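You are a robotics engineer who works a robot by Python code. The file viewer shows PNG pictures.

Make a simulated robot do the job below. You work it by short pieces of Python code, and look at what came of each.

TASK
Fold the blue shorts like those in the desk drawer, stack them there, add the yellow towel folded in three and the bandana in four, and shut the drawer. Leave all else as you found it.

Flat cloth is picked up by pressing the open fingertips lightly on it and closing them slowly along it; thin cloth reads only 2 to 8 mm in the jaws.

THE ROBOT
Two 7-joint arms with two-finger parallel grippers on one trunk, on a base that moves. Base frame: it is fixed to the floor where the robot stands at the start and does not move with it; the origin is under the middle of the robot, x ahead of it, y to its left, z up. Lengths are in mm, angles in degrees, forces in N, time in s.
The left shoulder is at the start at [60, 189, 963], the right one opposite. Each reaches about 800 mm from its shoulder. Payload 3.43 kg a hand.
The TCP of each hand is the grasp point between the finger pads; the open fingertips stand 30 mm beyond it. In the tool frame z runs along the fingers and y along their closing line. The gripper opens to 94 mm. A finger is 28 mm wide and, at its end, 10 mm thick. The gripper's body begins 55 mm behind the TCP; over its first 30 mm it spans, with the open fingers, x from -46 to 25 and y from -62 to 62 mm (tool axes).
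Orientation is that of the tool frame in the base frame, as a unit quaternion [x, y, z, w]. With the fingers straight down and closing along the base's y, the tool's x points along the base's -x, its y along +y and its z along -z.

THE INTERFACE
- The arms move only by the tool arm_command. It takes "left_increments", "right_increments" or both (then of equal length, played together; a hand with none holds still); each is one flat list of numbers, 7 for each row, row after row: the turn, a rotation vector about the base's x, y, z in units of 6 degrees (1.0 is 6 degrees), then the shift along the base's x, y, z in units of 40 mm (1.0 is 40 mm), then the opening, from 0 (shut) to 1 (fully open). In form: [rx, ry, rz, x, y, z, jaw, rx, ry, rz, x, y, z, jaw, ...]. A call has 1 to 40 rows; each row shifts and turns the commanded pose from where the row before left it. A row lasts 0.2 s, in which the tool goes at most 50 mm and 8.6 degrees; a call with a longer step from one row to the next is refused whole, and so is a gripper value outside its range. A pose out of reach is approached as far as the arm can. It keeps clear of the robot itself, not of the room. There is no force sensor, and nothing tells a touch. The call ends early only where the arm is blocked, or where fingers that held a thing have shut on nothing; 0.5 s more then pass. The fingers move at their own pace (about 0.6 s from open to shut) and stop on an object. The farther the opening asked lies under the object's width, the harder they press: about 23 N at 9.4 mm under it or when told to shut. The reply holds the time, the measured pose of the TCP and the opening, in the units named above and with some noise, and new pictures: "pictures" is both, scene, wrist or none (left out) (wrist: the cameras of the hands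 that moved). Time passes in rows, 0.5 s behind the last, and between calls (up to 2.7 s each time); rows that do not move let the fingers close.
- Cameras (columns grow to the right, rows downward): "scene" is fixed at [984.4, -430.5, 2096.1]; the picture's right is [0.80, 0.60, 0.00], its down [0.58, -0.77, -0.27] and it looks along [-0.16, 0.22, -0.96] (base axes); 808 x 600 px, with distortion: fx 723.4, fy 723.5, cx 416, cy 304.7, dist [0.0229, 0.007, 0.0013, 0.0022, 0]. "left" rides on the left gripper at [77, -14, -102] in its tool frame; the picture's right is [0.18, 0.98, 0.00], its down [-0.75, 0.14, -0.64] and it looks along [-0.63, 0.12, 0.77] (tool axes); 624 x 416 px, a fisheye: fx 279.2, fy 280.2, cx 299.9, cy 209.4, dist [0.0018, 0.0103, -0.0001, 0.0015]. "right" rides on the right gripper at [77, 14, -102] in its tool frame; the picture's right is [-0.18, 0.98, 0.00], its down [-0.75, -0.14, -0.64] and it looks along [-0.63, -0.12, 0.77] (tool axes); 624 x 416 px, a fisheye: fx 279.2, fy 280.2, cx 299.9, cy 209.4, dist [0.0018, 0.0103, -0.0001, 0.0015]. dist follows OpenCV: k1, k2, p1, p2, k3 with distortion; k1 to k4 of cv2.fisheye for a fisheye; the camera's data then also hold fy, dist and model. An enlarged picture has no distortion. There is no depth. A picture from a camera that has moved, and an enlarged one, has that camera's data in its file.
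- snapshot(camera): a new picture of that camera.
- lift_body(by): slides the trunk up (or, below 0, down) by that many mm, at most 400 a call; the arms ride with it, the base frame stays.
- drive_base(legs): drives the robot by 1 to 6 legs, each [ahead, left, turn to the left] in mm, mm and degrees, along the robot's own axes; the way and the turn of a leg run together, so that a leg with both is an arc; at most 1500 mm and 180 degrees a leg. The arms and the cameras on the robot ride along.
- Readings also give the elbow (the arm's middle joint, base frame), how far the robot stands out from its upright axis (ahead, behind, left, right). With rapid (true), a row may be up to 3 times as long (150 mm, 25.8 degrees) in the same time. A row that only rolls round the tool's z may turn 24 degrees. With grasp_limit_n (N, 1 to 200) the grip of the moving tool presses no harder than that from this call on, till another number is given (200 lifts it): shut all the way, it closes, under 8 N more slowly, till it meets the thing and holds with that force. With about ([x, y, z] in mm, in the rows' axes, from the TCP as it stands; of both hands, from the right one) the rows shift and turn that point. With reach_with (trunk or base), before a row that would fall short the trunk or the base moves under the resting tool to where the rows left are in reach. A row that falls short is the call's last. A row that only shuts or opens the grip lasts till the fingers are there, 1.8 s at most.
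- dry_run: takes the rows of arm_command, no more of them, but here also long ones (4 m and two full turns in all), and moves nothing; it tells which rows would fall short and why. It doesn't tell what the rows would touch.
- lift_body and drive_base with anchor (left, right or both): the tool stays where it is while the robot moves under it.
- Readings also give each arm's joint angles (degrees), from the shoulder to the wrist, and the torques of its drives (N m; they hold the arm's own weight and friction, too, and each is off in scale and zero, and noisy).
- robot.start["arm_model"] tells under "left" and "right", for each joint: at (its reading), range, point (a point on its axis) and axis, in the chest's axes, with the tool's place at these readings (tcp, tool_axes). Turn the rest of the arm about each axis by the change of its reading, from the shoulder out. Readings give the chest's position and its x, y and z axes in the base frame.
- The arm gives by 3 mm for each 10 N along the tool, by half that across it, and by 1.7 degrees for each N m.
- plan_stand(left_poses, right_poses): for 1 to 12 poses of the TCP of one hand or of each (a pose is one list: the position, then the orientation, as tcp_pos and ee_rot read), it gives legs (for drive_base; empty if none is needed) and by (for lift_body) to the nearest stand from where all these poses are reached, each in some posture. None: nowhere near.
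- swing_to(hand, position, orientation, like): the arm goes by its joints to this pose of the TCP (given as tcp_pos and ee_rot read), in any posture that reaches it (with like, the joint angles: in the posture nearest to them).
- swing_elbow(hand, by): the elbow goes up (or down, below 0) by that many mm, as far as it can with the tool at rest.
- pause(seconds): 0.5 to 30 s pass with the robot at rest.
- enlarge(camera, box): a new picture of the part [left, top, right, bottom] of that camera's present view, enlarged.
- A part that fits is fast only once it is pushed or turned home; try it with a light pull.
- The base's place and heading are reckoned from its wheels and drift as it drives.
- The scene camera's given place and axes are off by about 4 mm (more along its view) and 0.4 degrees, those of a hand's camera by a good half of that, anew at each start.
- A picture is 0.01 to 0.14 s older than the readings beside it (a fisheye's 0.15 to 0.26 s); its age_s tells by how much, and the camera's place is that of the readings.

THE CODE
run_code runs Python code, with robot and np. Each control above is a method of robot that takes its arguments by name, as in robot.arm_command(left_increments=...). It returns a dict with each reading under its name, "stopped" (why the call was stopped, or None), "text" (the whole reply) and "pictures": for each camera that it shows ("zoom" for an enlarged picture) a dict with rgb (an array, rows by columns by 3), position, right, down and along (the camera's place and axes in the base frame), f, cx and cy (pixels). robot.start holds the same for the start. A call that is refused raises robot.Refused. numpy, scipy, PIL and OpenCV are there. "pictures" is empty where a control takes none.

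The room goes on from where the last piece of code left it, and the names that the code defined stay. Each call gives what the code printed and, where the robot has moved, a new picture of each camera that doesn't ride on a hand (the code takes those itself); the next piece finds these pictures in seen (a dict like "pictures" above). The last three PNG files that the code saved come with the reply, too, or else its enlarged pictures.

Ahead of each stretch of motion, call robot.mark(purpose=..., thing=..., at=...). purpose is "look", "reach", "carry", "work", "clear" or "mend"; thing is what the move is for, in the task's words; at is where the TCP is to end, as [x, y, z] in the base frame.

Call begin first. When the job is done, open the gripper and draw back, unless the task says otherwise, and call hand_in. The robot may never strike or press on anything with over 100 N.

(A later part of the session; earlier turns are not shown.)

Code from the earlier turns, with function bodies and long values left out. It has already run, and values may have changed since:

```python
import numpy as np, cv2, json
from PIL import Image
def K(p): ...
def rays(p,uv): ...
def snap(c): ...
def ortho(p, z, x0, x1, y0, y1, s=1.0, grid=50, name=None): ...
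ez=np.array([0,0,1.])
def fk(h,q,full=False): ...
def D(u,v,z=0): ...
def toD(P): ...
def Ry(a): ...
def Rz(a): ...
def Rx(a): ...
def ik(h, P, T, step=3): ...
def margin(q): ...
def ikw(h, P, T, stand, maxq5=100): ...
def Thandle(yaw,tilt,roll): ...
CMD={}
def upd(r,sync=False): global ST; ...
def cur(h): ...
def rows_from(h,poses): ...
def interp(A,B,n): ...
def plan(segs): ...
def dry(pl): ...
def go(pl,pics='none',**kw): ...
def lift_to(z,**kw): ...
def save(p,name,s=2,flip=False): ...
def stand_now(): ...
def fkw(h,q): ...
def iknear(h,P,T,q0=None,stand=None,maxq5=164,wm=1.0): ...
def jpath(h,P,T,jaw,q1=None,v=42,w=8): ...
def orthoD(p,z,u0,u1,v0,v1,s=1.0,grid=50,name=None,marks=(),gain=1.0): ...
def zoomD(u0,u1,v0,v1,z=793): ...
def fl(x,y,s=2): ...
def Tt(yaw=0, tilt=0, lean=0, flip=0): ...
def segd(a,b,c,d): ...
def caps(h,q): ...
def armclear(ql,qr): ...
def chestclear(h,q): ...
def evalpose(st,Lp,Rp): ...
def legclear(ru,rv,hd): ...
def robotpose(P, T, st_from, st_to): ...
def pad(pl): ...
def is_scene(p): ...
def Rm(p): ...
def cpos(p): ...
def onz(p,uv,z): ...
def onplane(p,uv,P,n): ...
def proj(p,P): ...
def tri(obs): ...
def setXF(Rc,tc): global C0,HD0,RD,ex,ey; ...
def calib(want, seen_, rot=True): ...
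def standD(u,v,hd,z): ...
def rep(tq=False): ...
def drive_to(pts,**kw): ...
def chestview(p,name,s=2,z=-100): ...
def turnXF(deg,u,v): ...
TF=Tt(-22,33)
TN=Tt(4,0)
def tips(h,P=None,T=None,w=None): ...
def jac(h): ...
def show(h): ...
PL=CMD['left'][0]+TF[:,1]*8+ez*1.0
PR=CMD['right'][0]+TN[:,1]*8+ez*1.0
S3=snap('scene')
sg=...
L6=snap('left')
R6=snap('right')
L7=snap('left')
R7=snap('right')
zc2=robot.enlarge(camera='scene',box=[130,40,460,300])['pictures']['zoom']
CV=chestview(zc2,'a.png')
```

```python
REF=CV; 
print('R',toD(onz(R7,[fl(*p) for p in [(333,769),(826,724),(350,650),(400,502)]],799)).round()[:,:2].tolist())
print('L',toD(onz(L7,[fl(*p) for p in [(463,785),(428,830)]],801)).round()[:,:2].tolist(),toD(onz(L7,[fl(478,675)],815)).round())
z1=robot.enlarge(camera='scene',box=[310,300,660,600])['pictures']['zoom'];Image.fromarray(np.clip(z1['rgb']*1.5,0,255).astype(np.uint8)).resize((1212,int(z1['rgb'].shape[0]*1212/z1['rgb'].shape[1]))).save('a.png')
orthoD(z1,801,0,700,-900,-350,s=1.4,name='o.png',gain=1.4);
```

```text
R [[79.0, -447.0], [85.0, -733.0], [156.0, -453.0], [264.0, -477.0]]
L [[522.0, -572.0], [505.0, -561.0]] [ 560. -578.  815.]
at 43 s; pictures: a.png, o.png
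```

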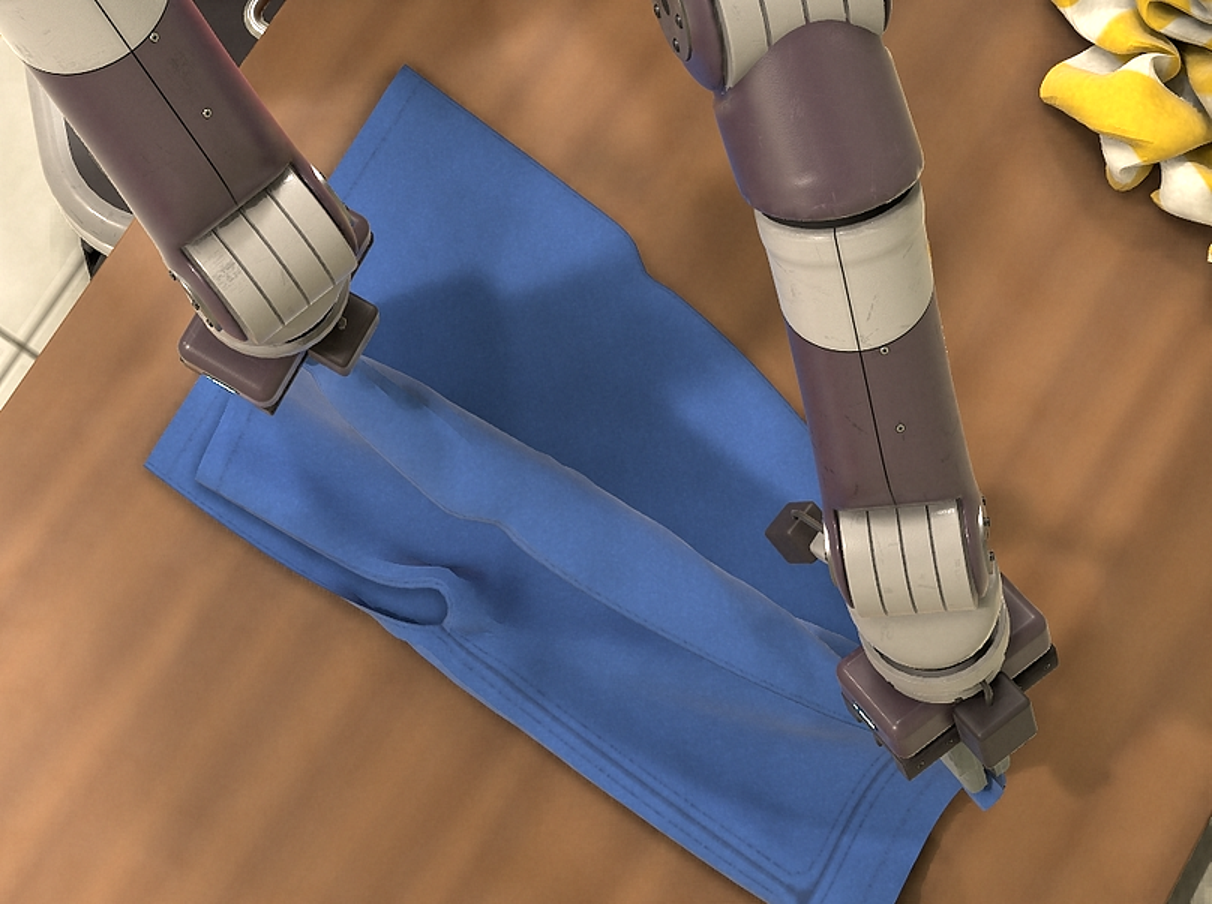

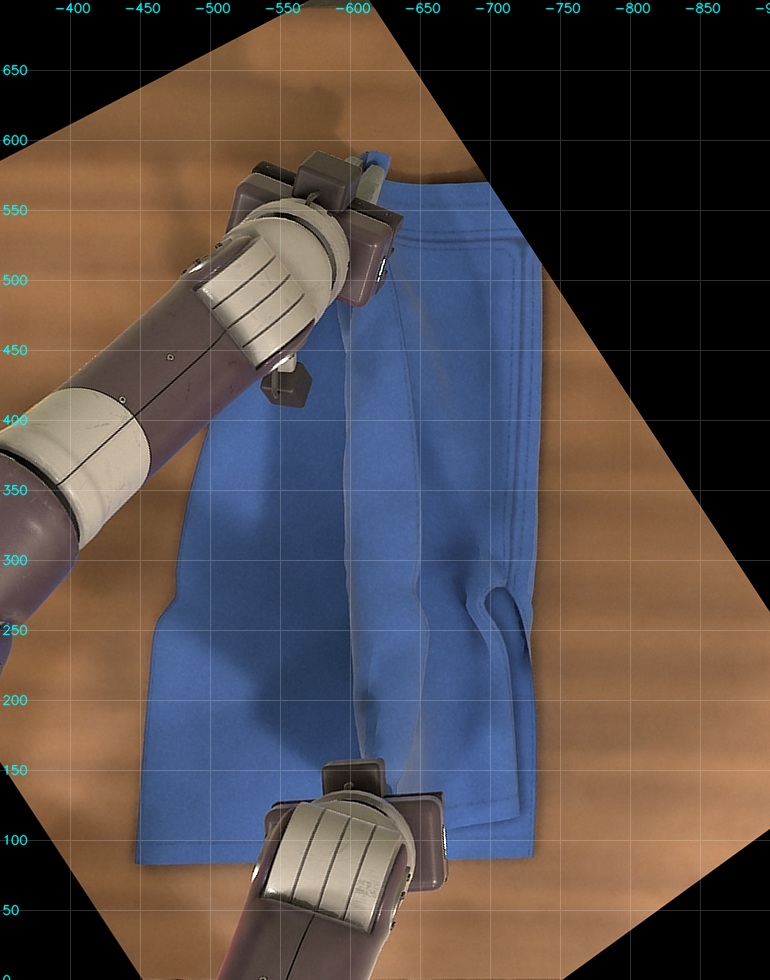

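```python
def tipP(u,v,z,T): return D(u,v,z)-T[:,2]*27
st=stand_now()
for fy,ft,fln in [(-15,25,-40),(-10,20,-50),(-10,25,-60)]:
    Tf=Tt(fy,ft,fln); Pf=tipP(548,-615,818,Tf)
    print('far',fy,ft,fln,ikw('left',Pf,Tf,st,164))
    for nt,nl in [(0,-20),(-15,-30),(-20,-40),(-25,-50),(-30,-60)]:
        Tn=Tt(4,nt,nl); Pn=tipP(126,-505,818,Tn)
        e=evalpose(st,(Pf,Tf),(Pn,Tn)); print('   ',nt,nl,None if e is None else np.round(e).tolist(),ikw('right',Pn,Tn,st,164))
```

```text
far -15 25 -40 [ 18.  62.  32.  50. -68. -27.  97.]
    0 -20 [26.0, 32.0, 35.0] [ -58.   42.   24.   96.  137.  -30. -132.]
    -15 -30 None [ -61.   58.   14.   82.  150.  -56. -141.]
    -20 -40 None [ -63.   69.    5.   76.  149.  -70. -137.]
    -25 -50 None [ -65.   65.   48.   19.  148.  -96. -141.]
    -30 -60 None [ -66.   89.    4.   44.  147. -101. -133.]
far -10 20 -50 [ 21.  68.  27.  50. -74. -36. 108.]
    0 -20 [26.0, 41.0, 35.0] [ -58.   42.   24.   96.  137.  -30. -132.]
    -15 -30 None [ -61.   58.   14.   82.  150.  -56. -141.]
    -20 -40 None [ -63.   69.    5.   76.  149.  -70. -137.]
    -25 -50 None [ -65.   65.   48.   19.  148.  -96. -141.]
    -30 -60 None [ -66.   89.    4.   44.  147. -101. -133.]
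far -10 25 -60 [ 22.  71.  28.  51. -55. -47.  94.]
    0 -20 [26.0, 45.0, 35.0] [ -58.   42.   24.   96.  137.  -30. -132.]
    -15 -30 None [ -61.   58.   14.   82.  150.  -56. -141.]
    -20 -40 None [ -63.   69.    5.   76.  149.  -70. -137.]
    -25 -50 None [ -65.   65.   48.   19.  148.  -96. -141.]
    -30 -60 None [ -66.   89.    4.   44.  147. -101. -133.]
at 43 s; pictures: none, as the robot has not moved
```

```python
Tf=Tt(-15,20,-32); Tn=Tt(4,0,-20)
Tfm=Tt(-18,26,-16); Tnm=Tt(4,0,-8)
sg=[dict(left=(tipP(549,-622,868,Tfm),Tfm,0),right=(tipP(130,-560,930,Tnm),Tnm,0),v=24),
    dict(left=(tipP(548,-613,838,Tf),Tf,0),right=(tipP(124,-515,858,Tn),Tn,0),v=22),
    dict(left=(tipP(548,-611,824,Tf),Tf,0),right=(tipP(123,-502,822,Tn),Tn,0),v=14)]
print(toD(tips('left')).round().tolist())
dry(sg)
```

```text
[[538.0, -621.0, 883.0], [559.0, -629.0, 897.0], [537.0, -625.0, 883.0], [557.0, -633.0, 897.0]]
DRY 13 rows: every row is in reach
at 43 s; pictures: scene
```

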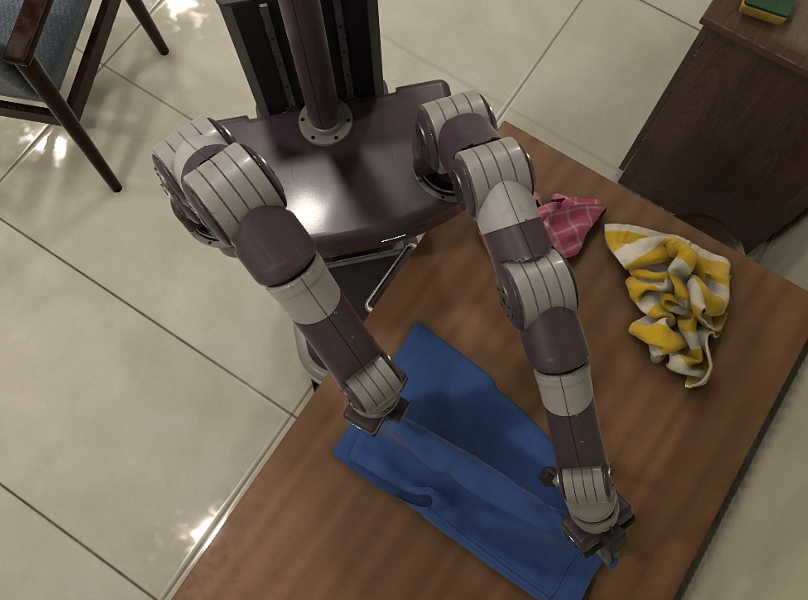

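```python
robot.mark(purpose='work',thing='blue shorts',at=tipP(123,-502,822,Tn).tolist())
go(sg);rep()
L7=snap('left');R7=snap('right');save(L7,'left.png',2,True);save(R7,'right.png',2,True)
z1=robot.enlarge(camera='scene',box=[310,300,660,600])['pictures']['zoom']
orthoD(z1,805,0,700,-900,-350,s=1.4,name='o.png',gain=1.4);
```

```text
left uvz [538.3, -594.7, 844.8] err [-0.8, 0.8, 0.6] 0.3 w 4.4 q [17, 57, 45, 29, 61, 24, -34] 
right uvz [123.5, -491.8, 848.1] err [0.5, 0.9, 0.7] 0.3 w 4.4 q [-58, 37, 31, 93, -41, 31, 47] 
t 46.4 base uv [-158.0, -337.0] hd -45.0 chest z 1131.4 stopped None
at 46 s; pictures: scene, left.png, right.png, o.png
```

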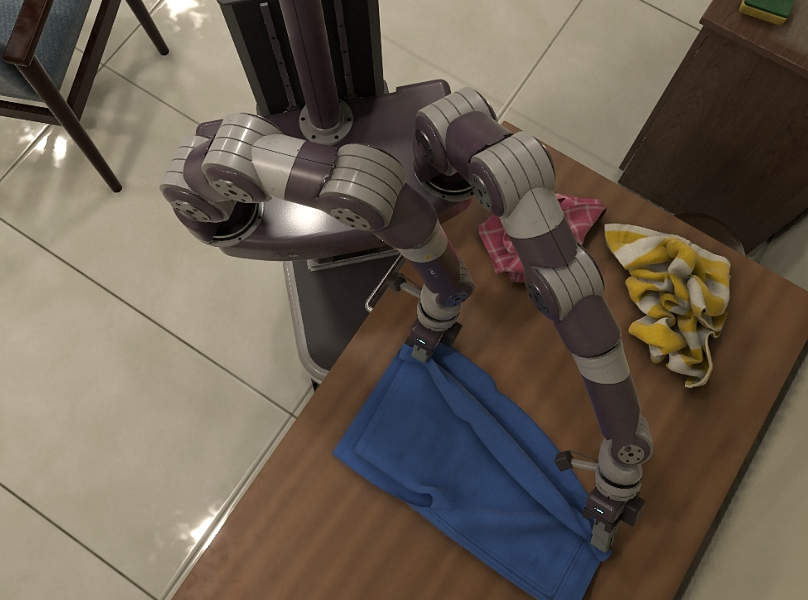

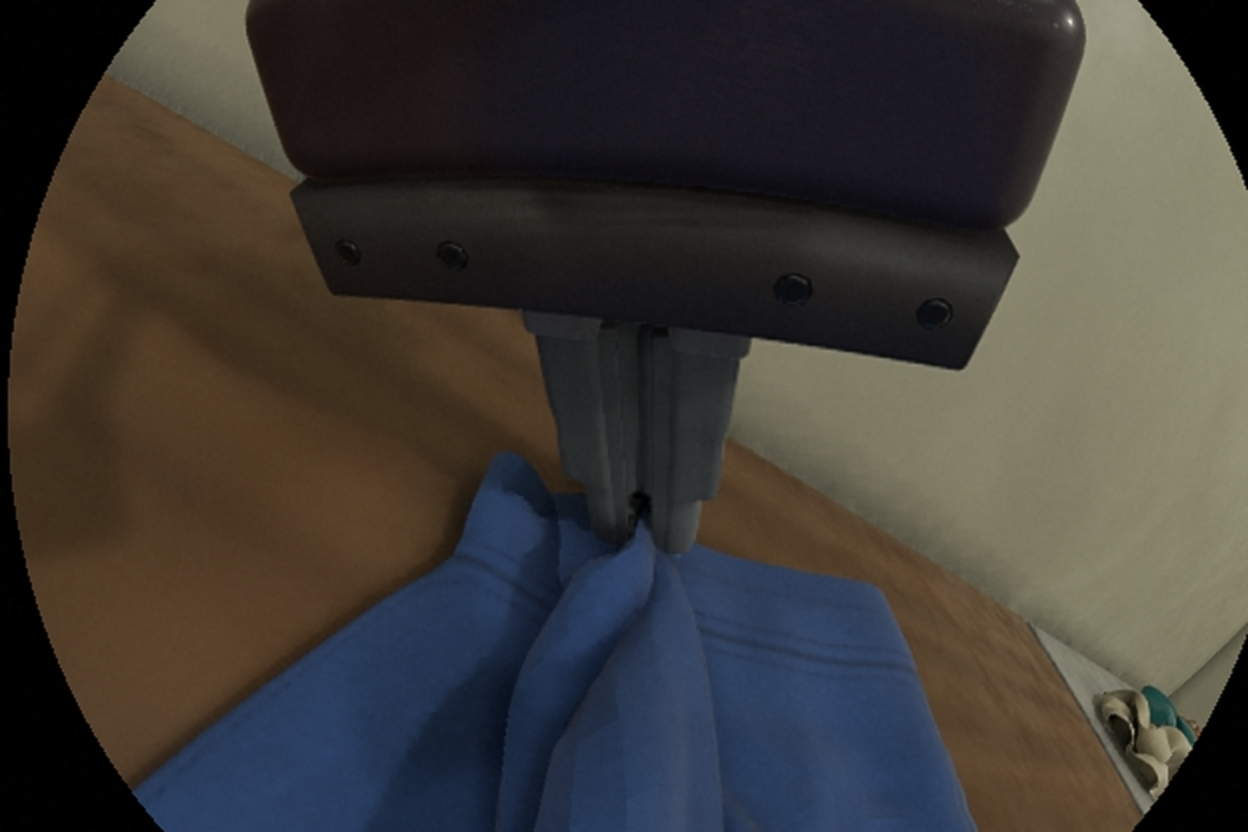

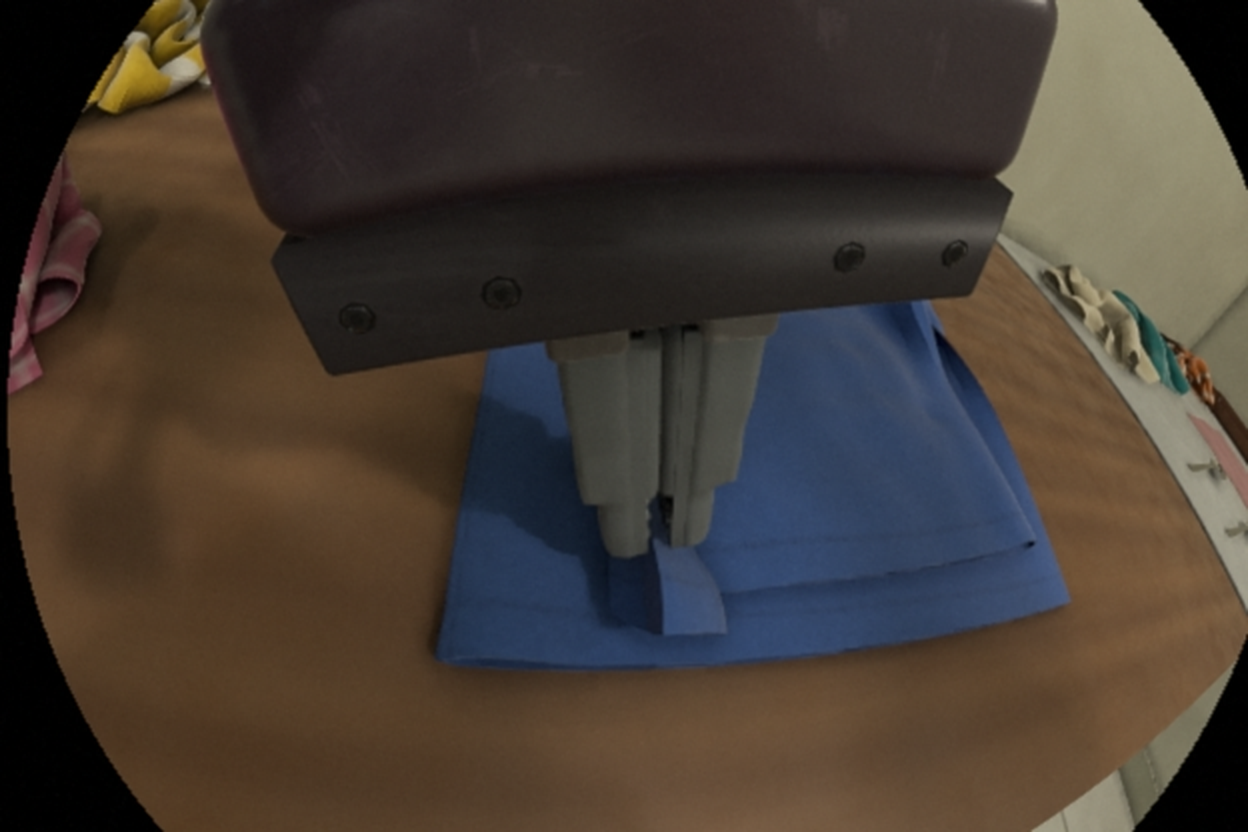

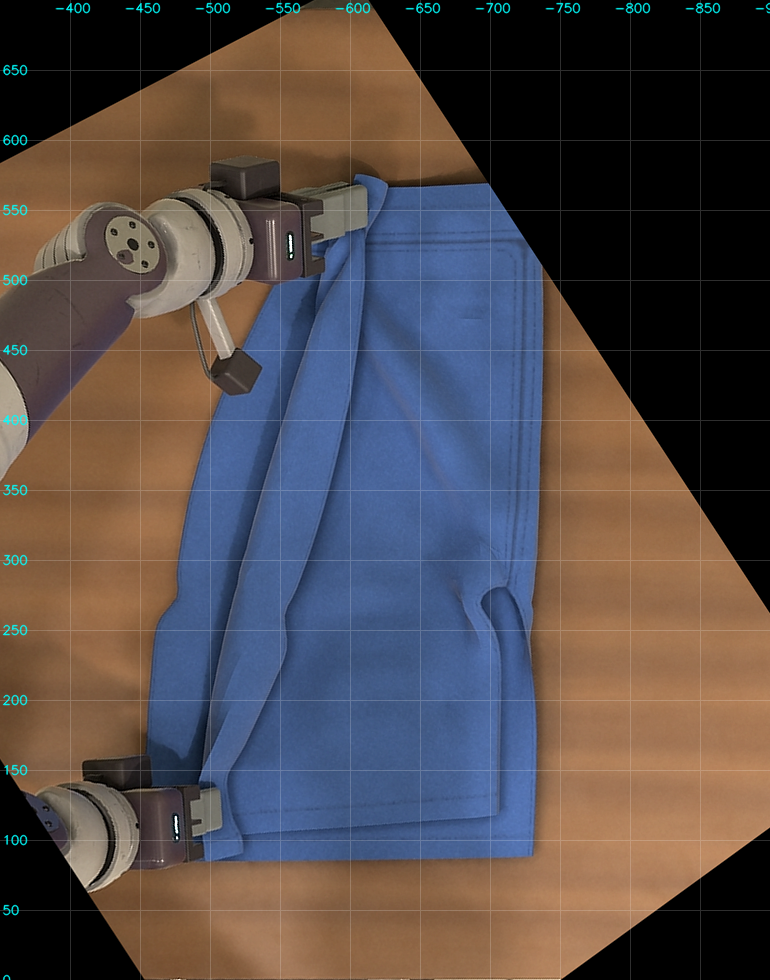

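```python
Ta=Tt(-38,36,0); Tb=Tt(-25,30,-5)
for T,p in [(Tb,(545,-690,968)),(Ta,(543,-745,965)),(Ta,(543,-762,950))]:
    print(ikw('left',tipP(*p,T),T,stand_now(),100))
Tn0=Tt(4,0,0)
up=[dict(left=(tipP(546,-625,880,Tfm),Tfm,0),right=(tipP(128,-530,915,Tnm),Tnm,0),v=26),
    dict(left=(tipP(545,-660,945,Tb),Tb,0),right=(tipP(134,-600,1020,Tn0),Tn0,0),v=28),
    dict(left=(tipP(544,-710,970,Ta),Ta,0),right=(tipP(137,-690,1065,Tn0),Tn0,0),v=28),
    dict(left=(tipP(543,-750,963,Ta),Ta,0),right=(tipP(135,-755,1060,Tn0),Tn0,0),v=24),
    dict(left=(tipP(543,-765,948,Ta),Ta,0),right=(tipP(133,-775,1043,Tn0),Tn0,0),v=16)]
dry(up)
```

```text
[ 3. 62.  8. 41. -9. 37. 24.]
[-0. 78. -3. 27. -6. 42. 11.]
None
DRY 18 rows: left hand would fall short: row 17, 18 (row 17: the arm is stretched; short by 5.0 mm and 0.0 degrees; no clear posture reaches the last pose from here; it does with the base 100.0 mm ahead and 0.0 to the left; it does with the tool turned by [-18.0, -24.0, 0.0] degrees about the base axes; with reach_with the robot looks for a place from which the rows are in reach)
right hand would fall short: row 12, 13, 15 (row 12: joint 3, 6 at its end (1 is at the shoulder); short by 10.0 mm and 1.0 degrees; the last pose is in reach with the trunk moved by 50.0 mm; with reach_with the robot looks for a place from which the rows are in reach)
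at 46 s; pictures: scene
```

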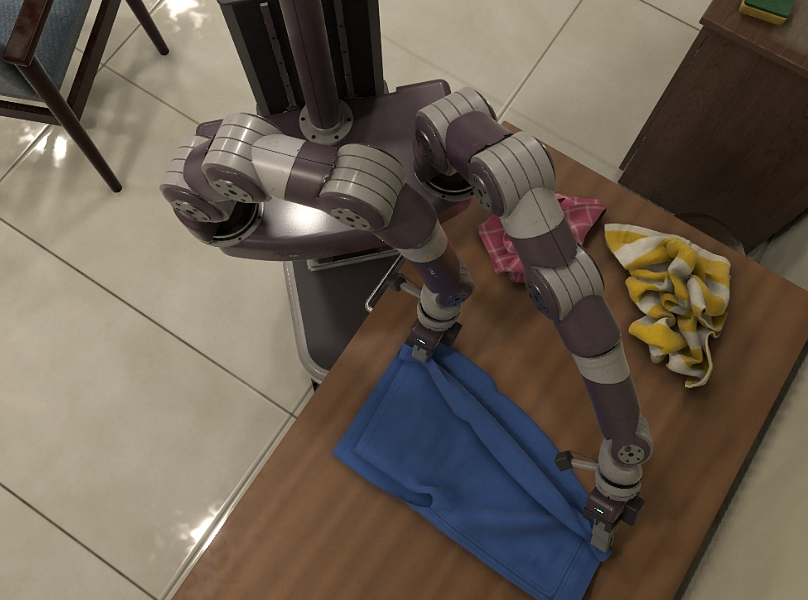

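```python
Ta=Tt(-38,43,0); Tn1=Tt(4,12,8)
up=[dict(left=(tipP(546,-625,880,Tfm),Tfm,0),right=(tipP(128,-530,915,Tnm),Tnm,0),v=26),
    dict(left=(tipP(545,-660,945,Tb),Tb,0),right=(tipP(135,-600,1015,Tt(4,6,4)),Tt(4,6,4),0),v=28),
    dict(left=(tipP(545,-710,970,Ta),Ta,0),right=(tipP(140,-690,1062,Tn1),Tn1,0),v=28),
    dict(left=(tipP(544,-750,963,Ta),Ta,0),right=(tipP(138,-755,1058,Tn1),Tn1,0),v=24),
    dict(left=(tipP(544,-765,948,Ta),Ta,0),right=(tipP(135,-775,1042,Tn1),Tn1,0),v=16)]
r=robot.dry_run(**{h+'_increments':rows_from(h,p) for h,p in plan(up).items()});print(r['text'])
if 'every row is in reach' in r['text']:
    robot.mark(purpose='mend',thing='blue shorts',at=tipP(544,-765,948,Ta).tolist())
    go(up);rep()
    L7=snap('left');R7=snap('right');save(L7,'left.png',2,True);save(R7,'right.png',2,True)
    z1=robot.enlarge(camera='scene',box=[310,300,660,600])['pictures']['zoom']
    orthoD(z1,805,0,700,-900,-350,s=1.4,name='o.png',gain=1.4);
```

```text
right hand would fall short: row 16 (row 16: joint 6 at its end (1 is at the shoulder); short by 11.0 mm and 0.0 degrees; another posture of the arm reaches the last pose; with reach_with the robot looks for a place from which the rows are in reach)
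at 46 s; pictures: scene
```

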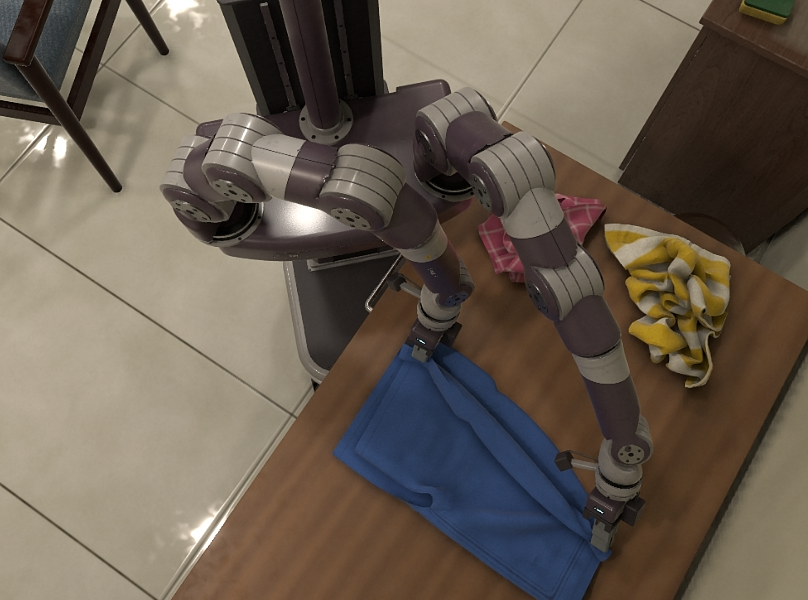

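```python
def okdry(pl,quiet=False):
    if isinstance(pl,list): pl=plan(pl)
    n=len(next(iter(pl.values()))); k=int(np.ceil(n/40))
    r=robot.dry_run(**{h+'_increments':rows_from(h,(p[k-1::k]+([p[-1]] if n%k else []))[-40:]) for h,p in pl.items()})
    ok='every row is in reach' in r['text'] and 'fall short' not in r['text']
    if not ok and not quiet: print('DRY',n,r['text'][:900])
    return ok
Tn1=Tt(0,16,0); Tn2=Tt(0,16,-5)
up=[dict(left=(tipP(546,-625,880,Tfm),Tfm,0),right=(tipP(128,-530,915,Tnm),Tnm,0),v=26),
    dict(left=(tipP(545,-660,945,Tb),Tb,0),right=(tipP(135,-600,1015,Tt(4,8,2)),Tt(4,8,2),0),v=28),
    dict(left=(tipP(545,-710,970,Ta),Ta,0),right=(tipP(140,-690,1062,Tn1),Tn1,0),v=28),
    dict(left=(tipP(544,-750,963,Ta),Ta,0),right=(tipP(138,-755,1058,Tn2),Tn2,0),v=24),
    dict(left=(tipP(544,-765,948,Ta),Ta,0),right=(tipP(135,-775,1042,Tn2),Tn2,0),v=16)]
if okdry(up):
    robot.mark(purpose='mend',thing='blue shorts',at=tipP(544,-765,948,Ta).tolist())
    go(up);rep()
    L7=snap('left');R7=snap('right');save(L7,'left.png',2,True);save(R7,'right.png',2,True)
    z1=robot.enlarge(camera='scene',box=[310,300,660,600])['pictures']['zoom']
    orthoD(z1,805,0,700,-900,-350,s=1.4,name='o.png',gain=1.4);
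```

```text
left uvz [528.9, -754.2, 968.1] err [-0.6, -0.6, 0.4] 0.3 w 4.2 q [-2, 73, 4, 33, -12, 28, 18] 
right uvz [126.8, -771.9, 1067.8] err [-0.7, 0.9, -0.1] 0.2 w 4.4 q [-7, 18, 12, 96, 10, 38, -46] 
t 51.1 base uv [-158.0, -337.0] hd -45.0 chest z 1131.2 stopped None
at 52 s; pictures: scene, left.png, right.png, o.png
```

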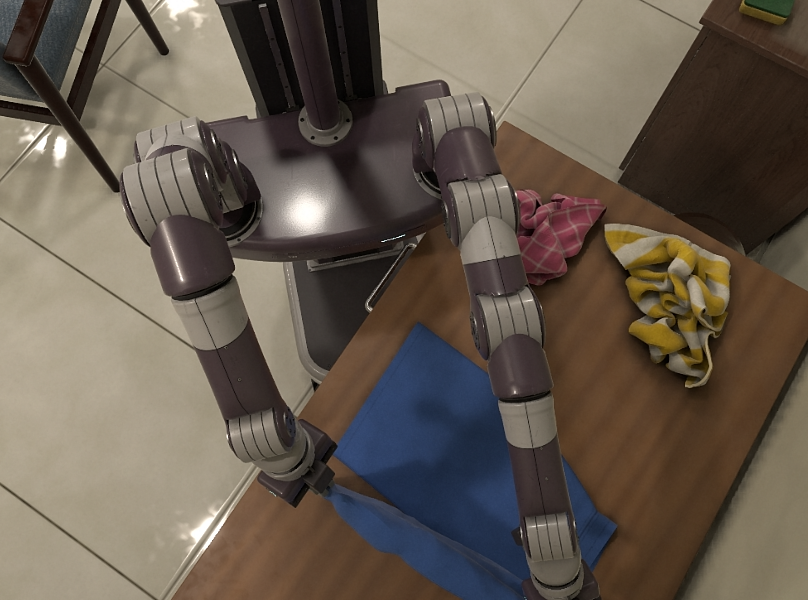

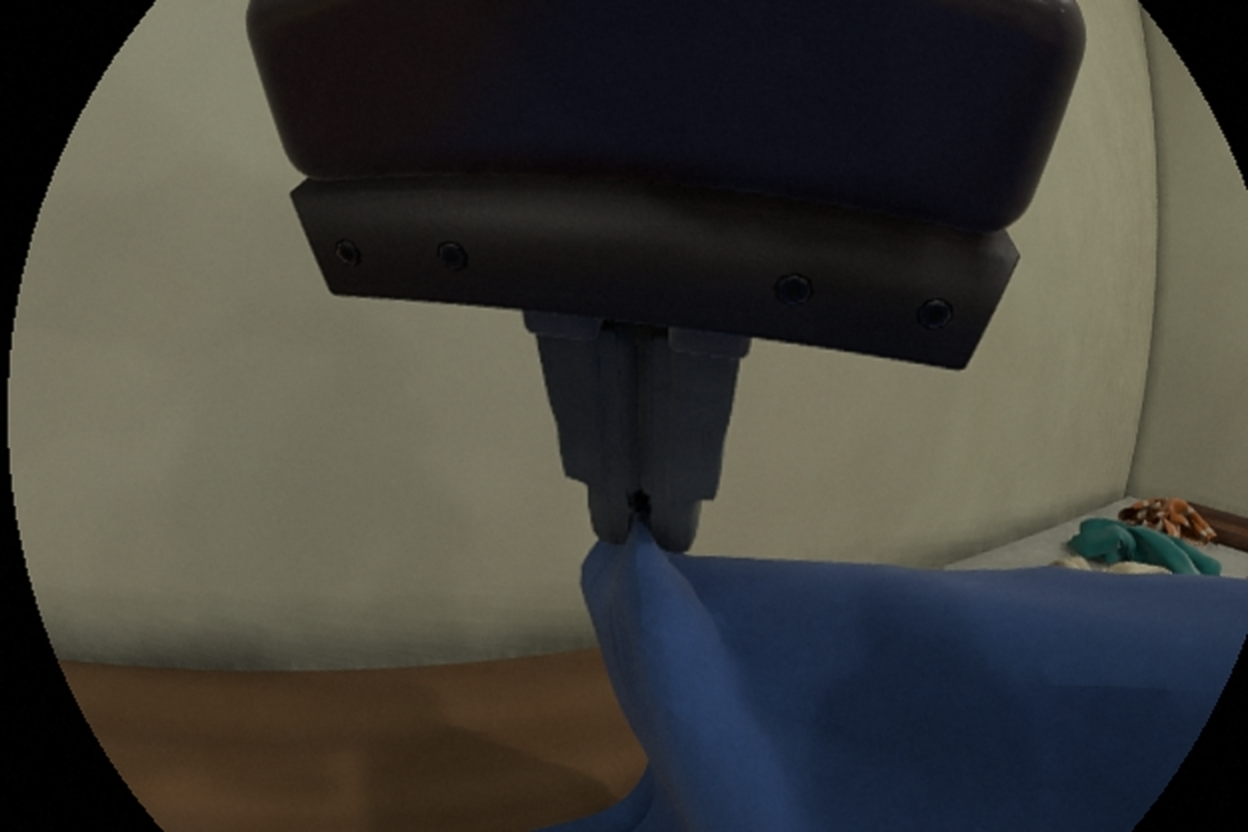

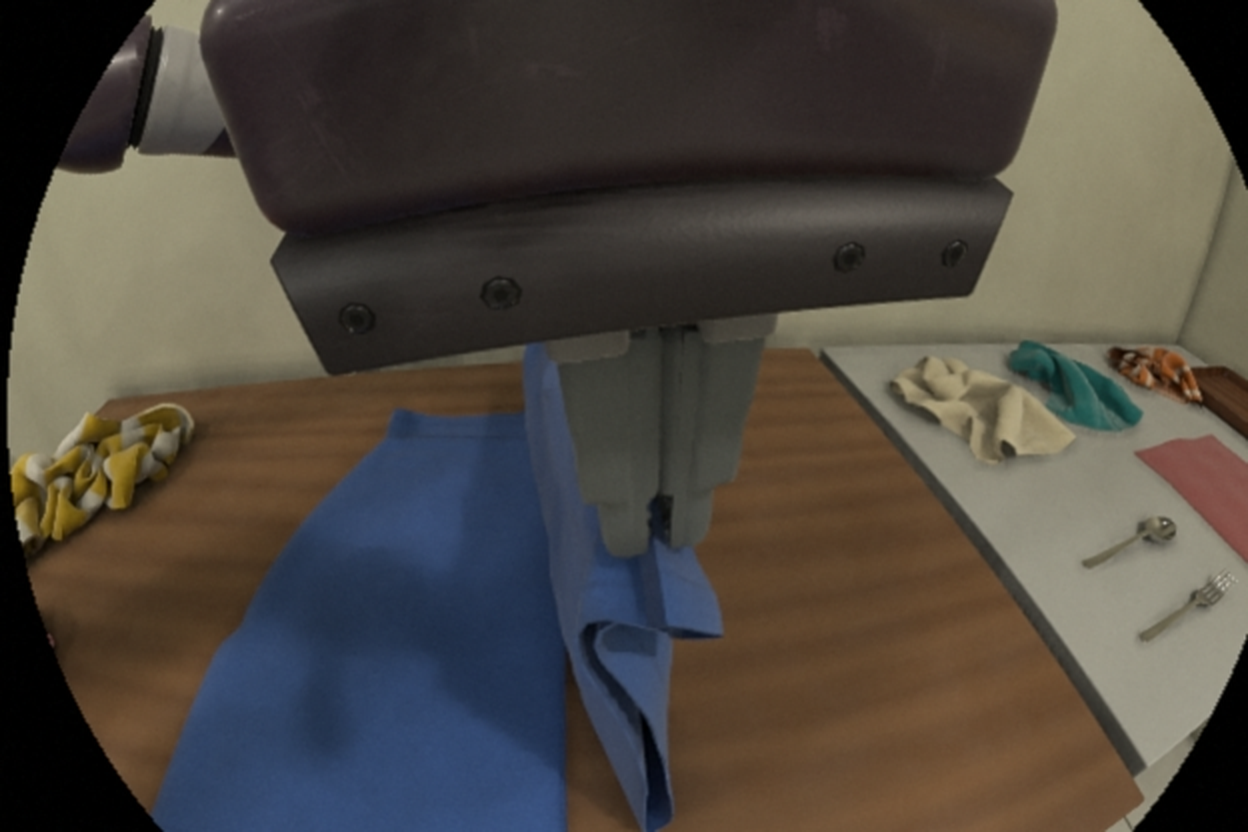

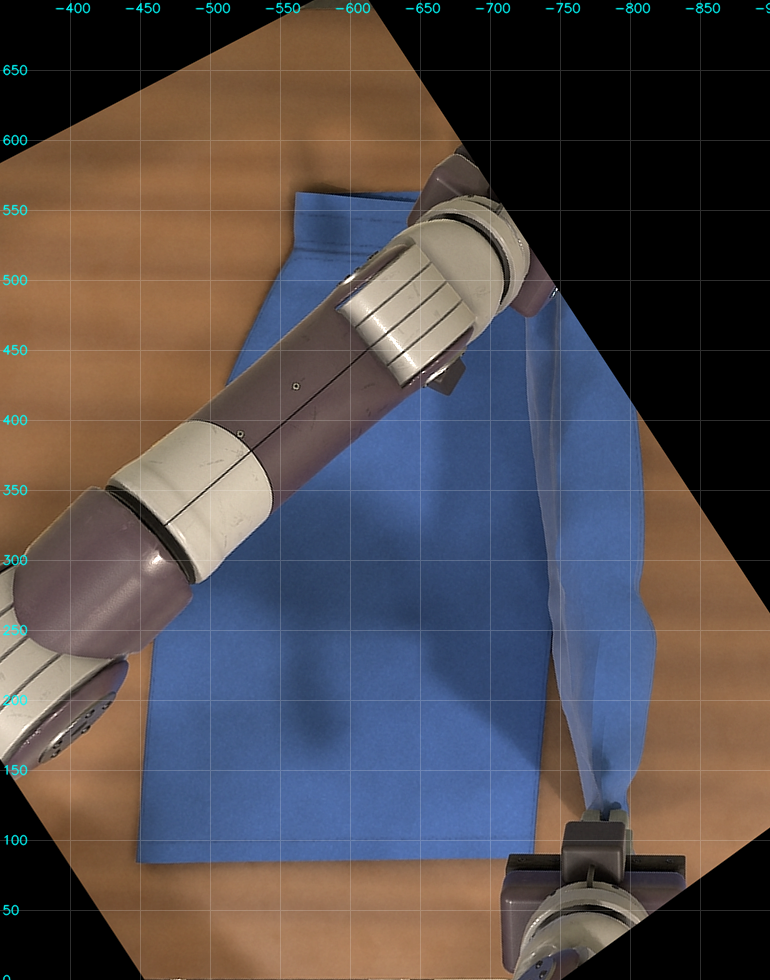

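```python
Tf=Tt(-15,22,-30); Tfm=Tt(-22,28,-12); Tb=Tt(-30,36,-3); Tn=Tt(4,0,-22)
dn=[dict(left=(tipP(544,-735,938,Ta),Ta,0),right=(tipP(130,-730,1028,Tt(2,10,-3)),Tt(2,10,-3),0),v=24),
    dict(left=(tipP(543,-700,906,Tb),Tb,0),right=(tipP(127,-650,965,Tt(4,3,-3)),Tt(4,3,-3),0),v=26),
    dict(left=(tipP(542,-668,865,Tfm),Tfm,0),right=(tipP(123,-575,890,Tnm),Tnm,0),v=26),
    dict(left=(tipP(542,-645,826,Tf),Tf,0),right=(tipP(120,-522,824,Tn),Tn,0),v=18)]
if okdry(dn):
    robot.mark(purpose='work',thing='blue shorts',at=tipP(120,-522,824,Tn).tolist())
    go(dn);rep()
    L7=snap('left');R7=snap('right');save(L7,'left.png',2,True);save(R7,'right.png',2,True)
    z1=robot.enlarge(camera='scene',box=[310,300,660,600])['pictures']['zoom']
    orthoD(z1,805,0,700,-900,-350,s=1.4,name='o.png',gain=1.4);
```

```text
left uvz [531.3, -628.9, 847.1] err [-0.9, 1.4, 0.7] 0.3 w 4.2 q [13, 59, 37, 36, 60, 18, -30] 
right uvz [121.4, -509.9, 848.6] err [1.4, 2.0, -0.4] 0.3 w 4.2 q [-57, 37, 29, 95, -45, 31, 50] 
t 55.7 base uv [-158.0, -337.0] hd -45.0 chest z 1127.4 stopped None
at 56 s; pictures: scene, left.png, right.png, o.png
```

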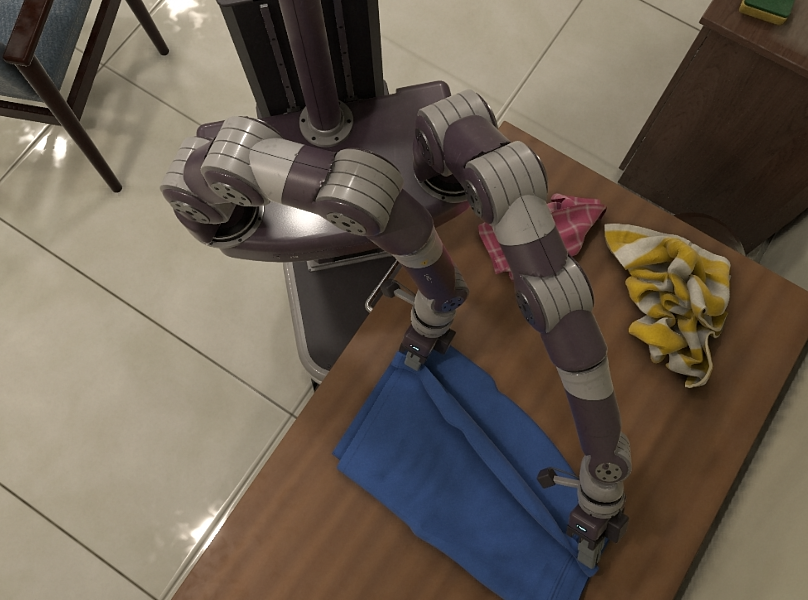

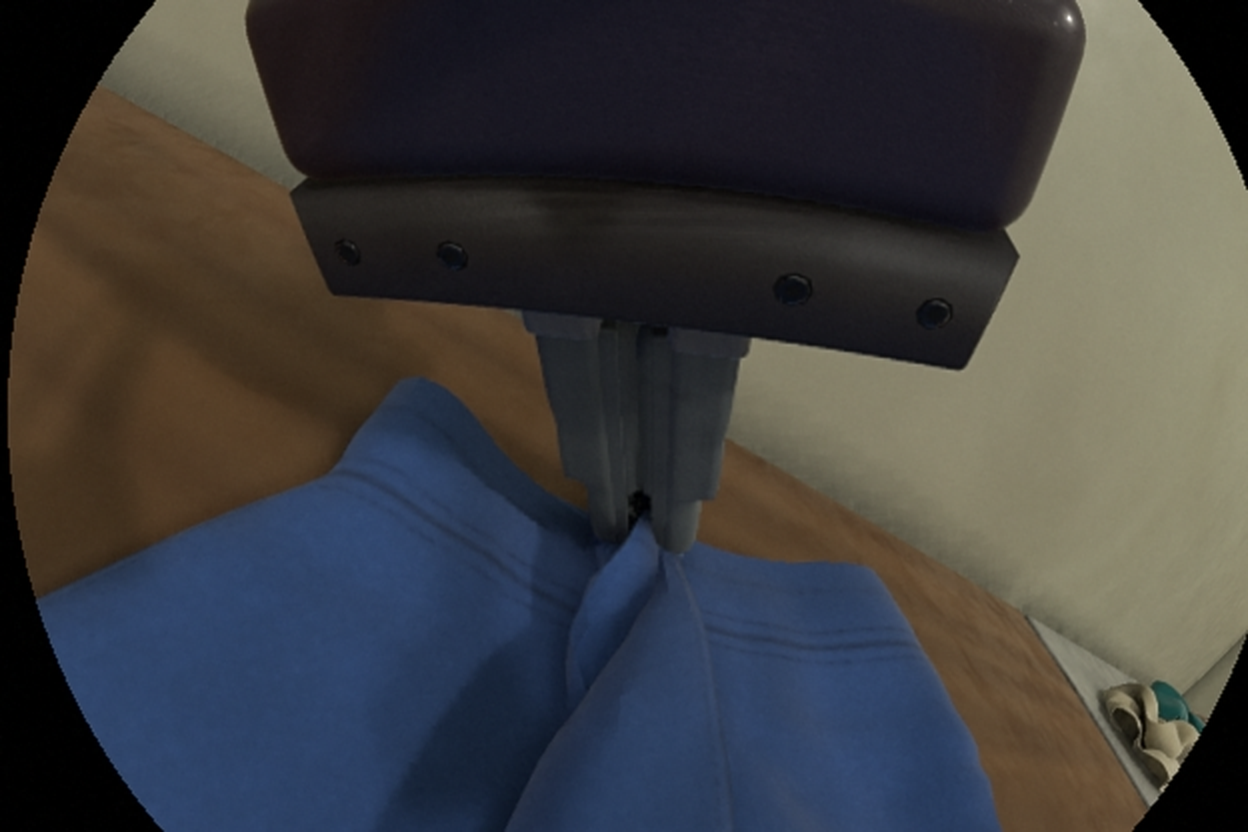

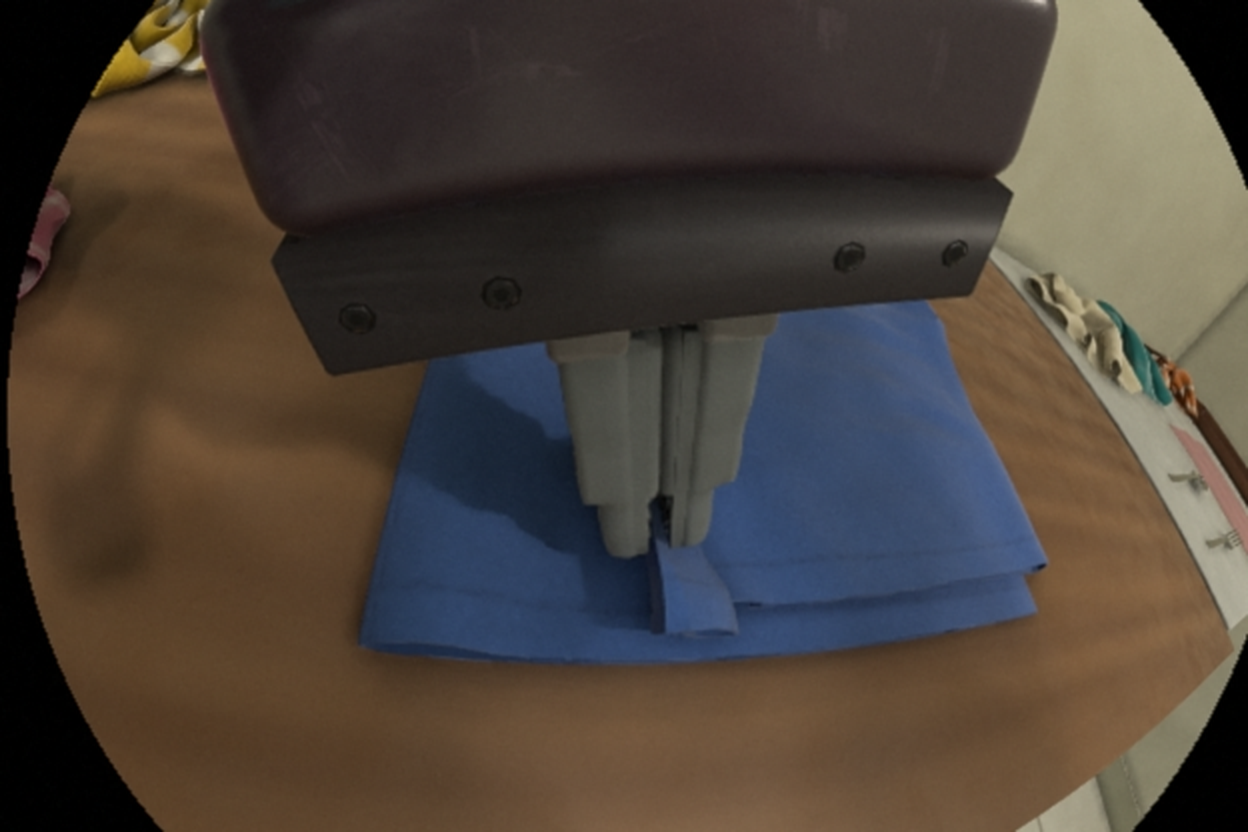

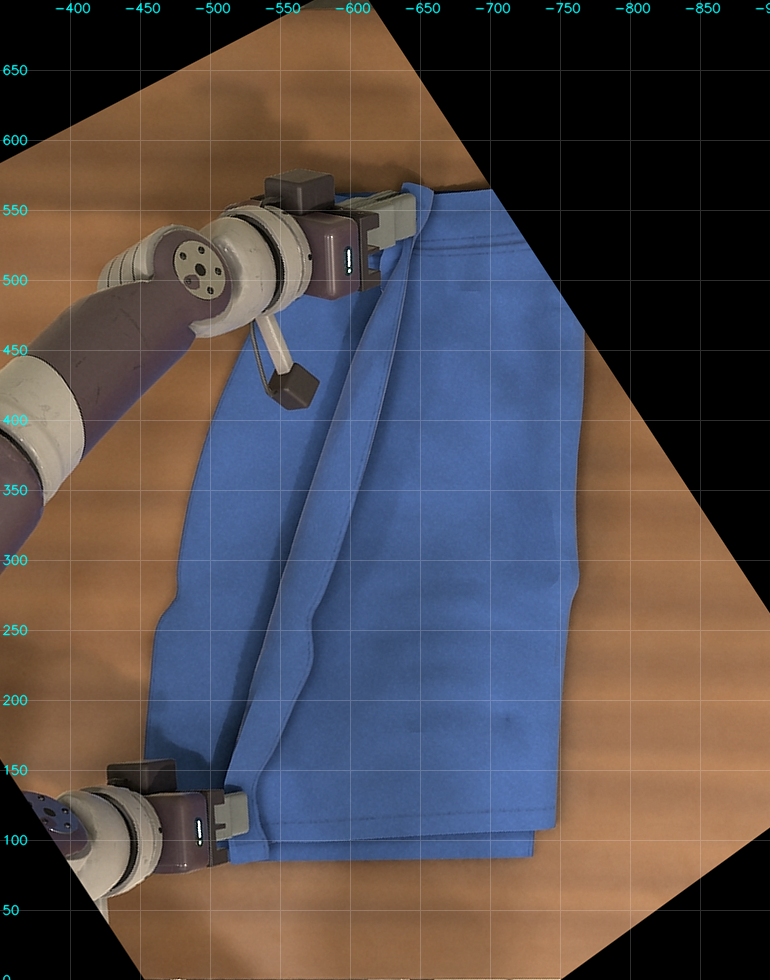

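```python
Tn3=Tt(4,0,-15)
rel=[dict(left=(tipP(541,-634,826,Tf),Tf,0),right=(tipP(117,-508,824,Tn),Tn,0),v=7),
     dict(left=(tipP(541,-618,828,Tf),Tf,0.25),right=(tipP(118,-493,826,Tn),Tn,0.25),n=2),
     dict(left=(tipP(541,-560,830,Tf),Tf,0.25),right=(tipP(121,-440,826,Tn3),Tn3,0.25),v=15),
     dict(left=(tipP(520,-510,900,Tfm),Tfm,0.4),right=(tipP(150,-440,900,Tn0),Tn0,0.4),v=30)]
if okdry(rel):
    robot.mark(purpose='clear',thing='blue shorts',at=tipP(150,-440,900,Tn0).tolist())
    go(rel);rep()
    L7=snap('left');R7=snap('right');save(L7,'left.png',2,True);save(R7,'right.png',2,True)
    z1=robot.enlarge(camera='scene',box=[310,300,660,600])['pictures']['zoom']
    orthoD(z1,805,0,700,-900,-350,s=1.4,name='o.png',gain=1.4);
```

```text
DRY 12 right hand would fall short: row 9 (row 9: the arm would meet the robot's body; short by 10.0 mm and 1.0 degrees; another posture of the arm reaches the last pose; with reach_with the robot looks for a place from which the rows are in reach)
at 56 s; pictures: scene
```

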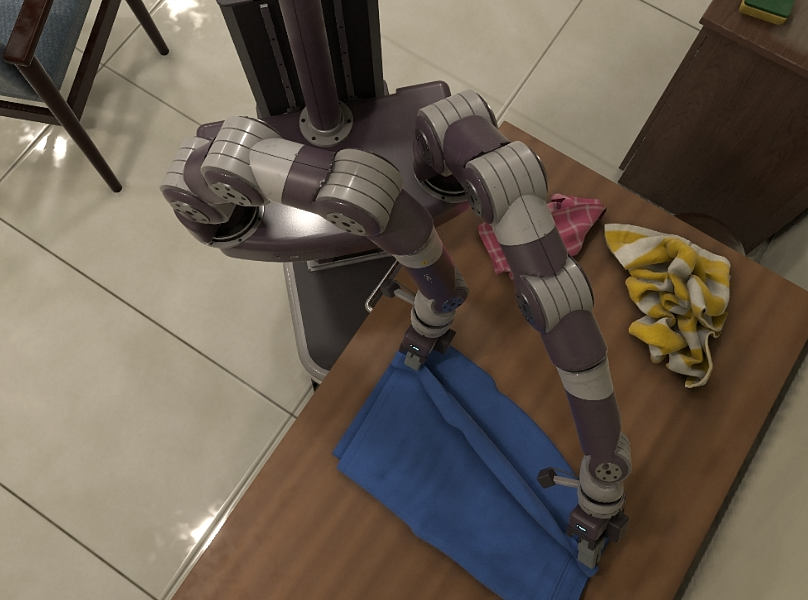

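```python
Tn4=Tt(4,0,-2)
rel=[dict(left=(tipP(541,-634,826,Tf),Tf,0),right=(tipP(117,-508,824,Tn),Tn,0),v=7),
     dict(left=(tipP(541,-618,828,Tf),Tf,0.25),right=(tipP(118,-493,826,Tn3),Tn3,0.25),n=2),
     dict(left=(tipP(541,-560,830,Tf),Tf,0.25),right=(tipP(122,-443,825,Tn4),Tn4,0.25),v=15),
     dict(left=(tipP(500,-500,900,Tfm),Tfm,0.4),right=(tipP(145,-460,900,Tn0),Tn0,0.4),v=30)]
if okdry(rel):
    robot.mark(purpose='clear',thing='blue shorts',at=tipP(145,-460,900,Tn0).tolist())
    go(rel);rep()
    L7=snap('left');R7=snap('right');save(L7,'left.png',2,True);save(R7,'right.png',2,True)
    z1=robot.enlarge(camera='scene',box=[310,300,660,600])['pictures']['zoom']
    orthoD(z1,805,0,700,-900,-350,s=1.4,name='o.png',gain=1.4);
```

```text
left uvz [486.3, -489.6, 924.0] err [-2.0, 0.8, 1.7] 0.4 w 37.4 q [20, 19, 58, 63, 50, 11, -42] 
right uvz [143.4, -458.7, 926.6] err [-1.6, 1.3, -0.4] 0.3 w 37.7 q [-53, 31, 17, 101, 0, 32, 4] 
t 59.7 base uv [-158.0, -337.0] hd -45.0 chest z 1127.4 stopped None
at 60 s; pictures: scene, left.png, right.png, o.png
```

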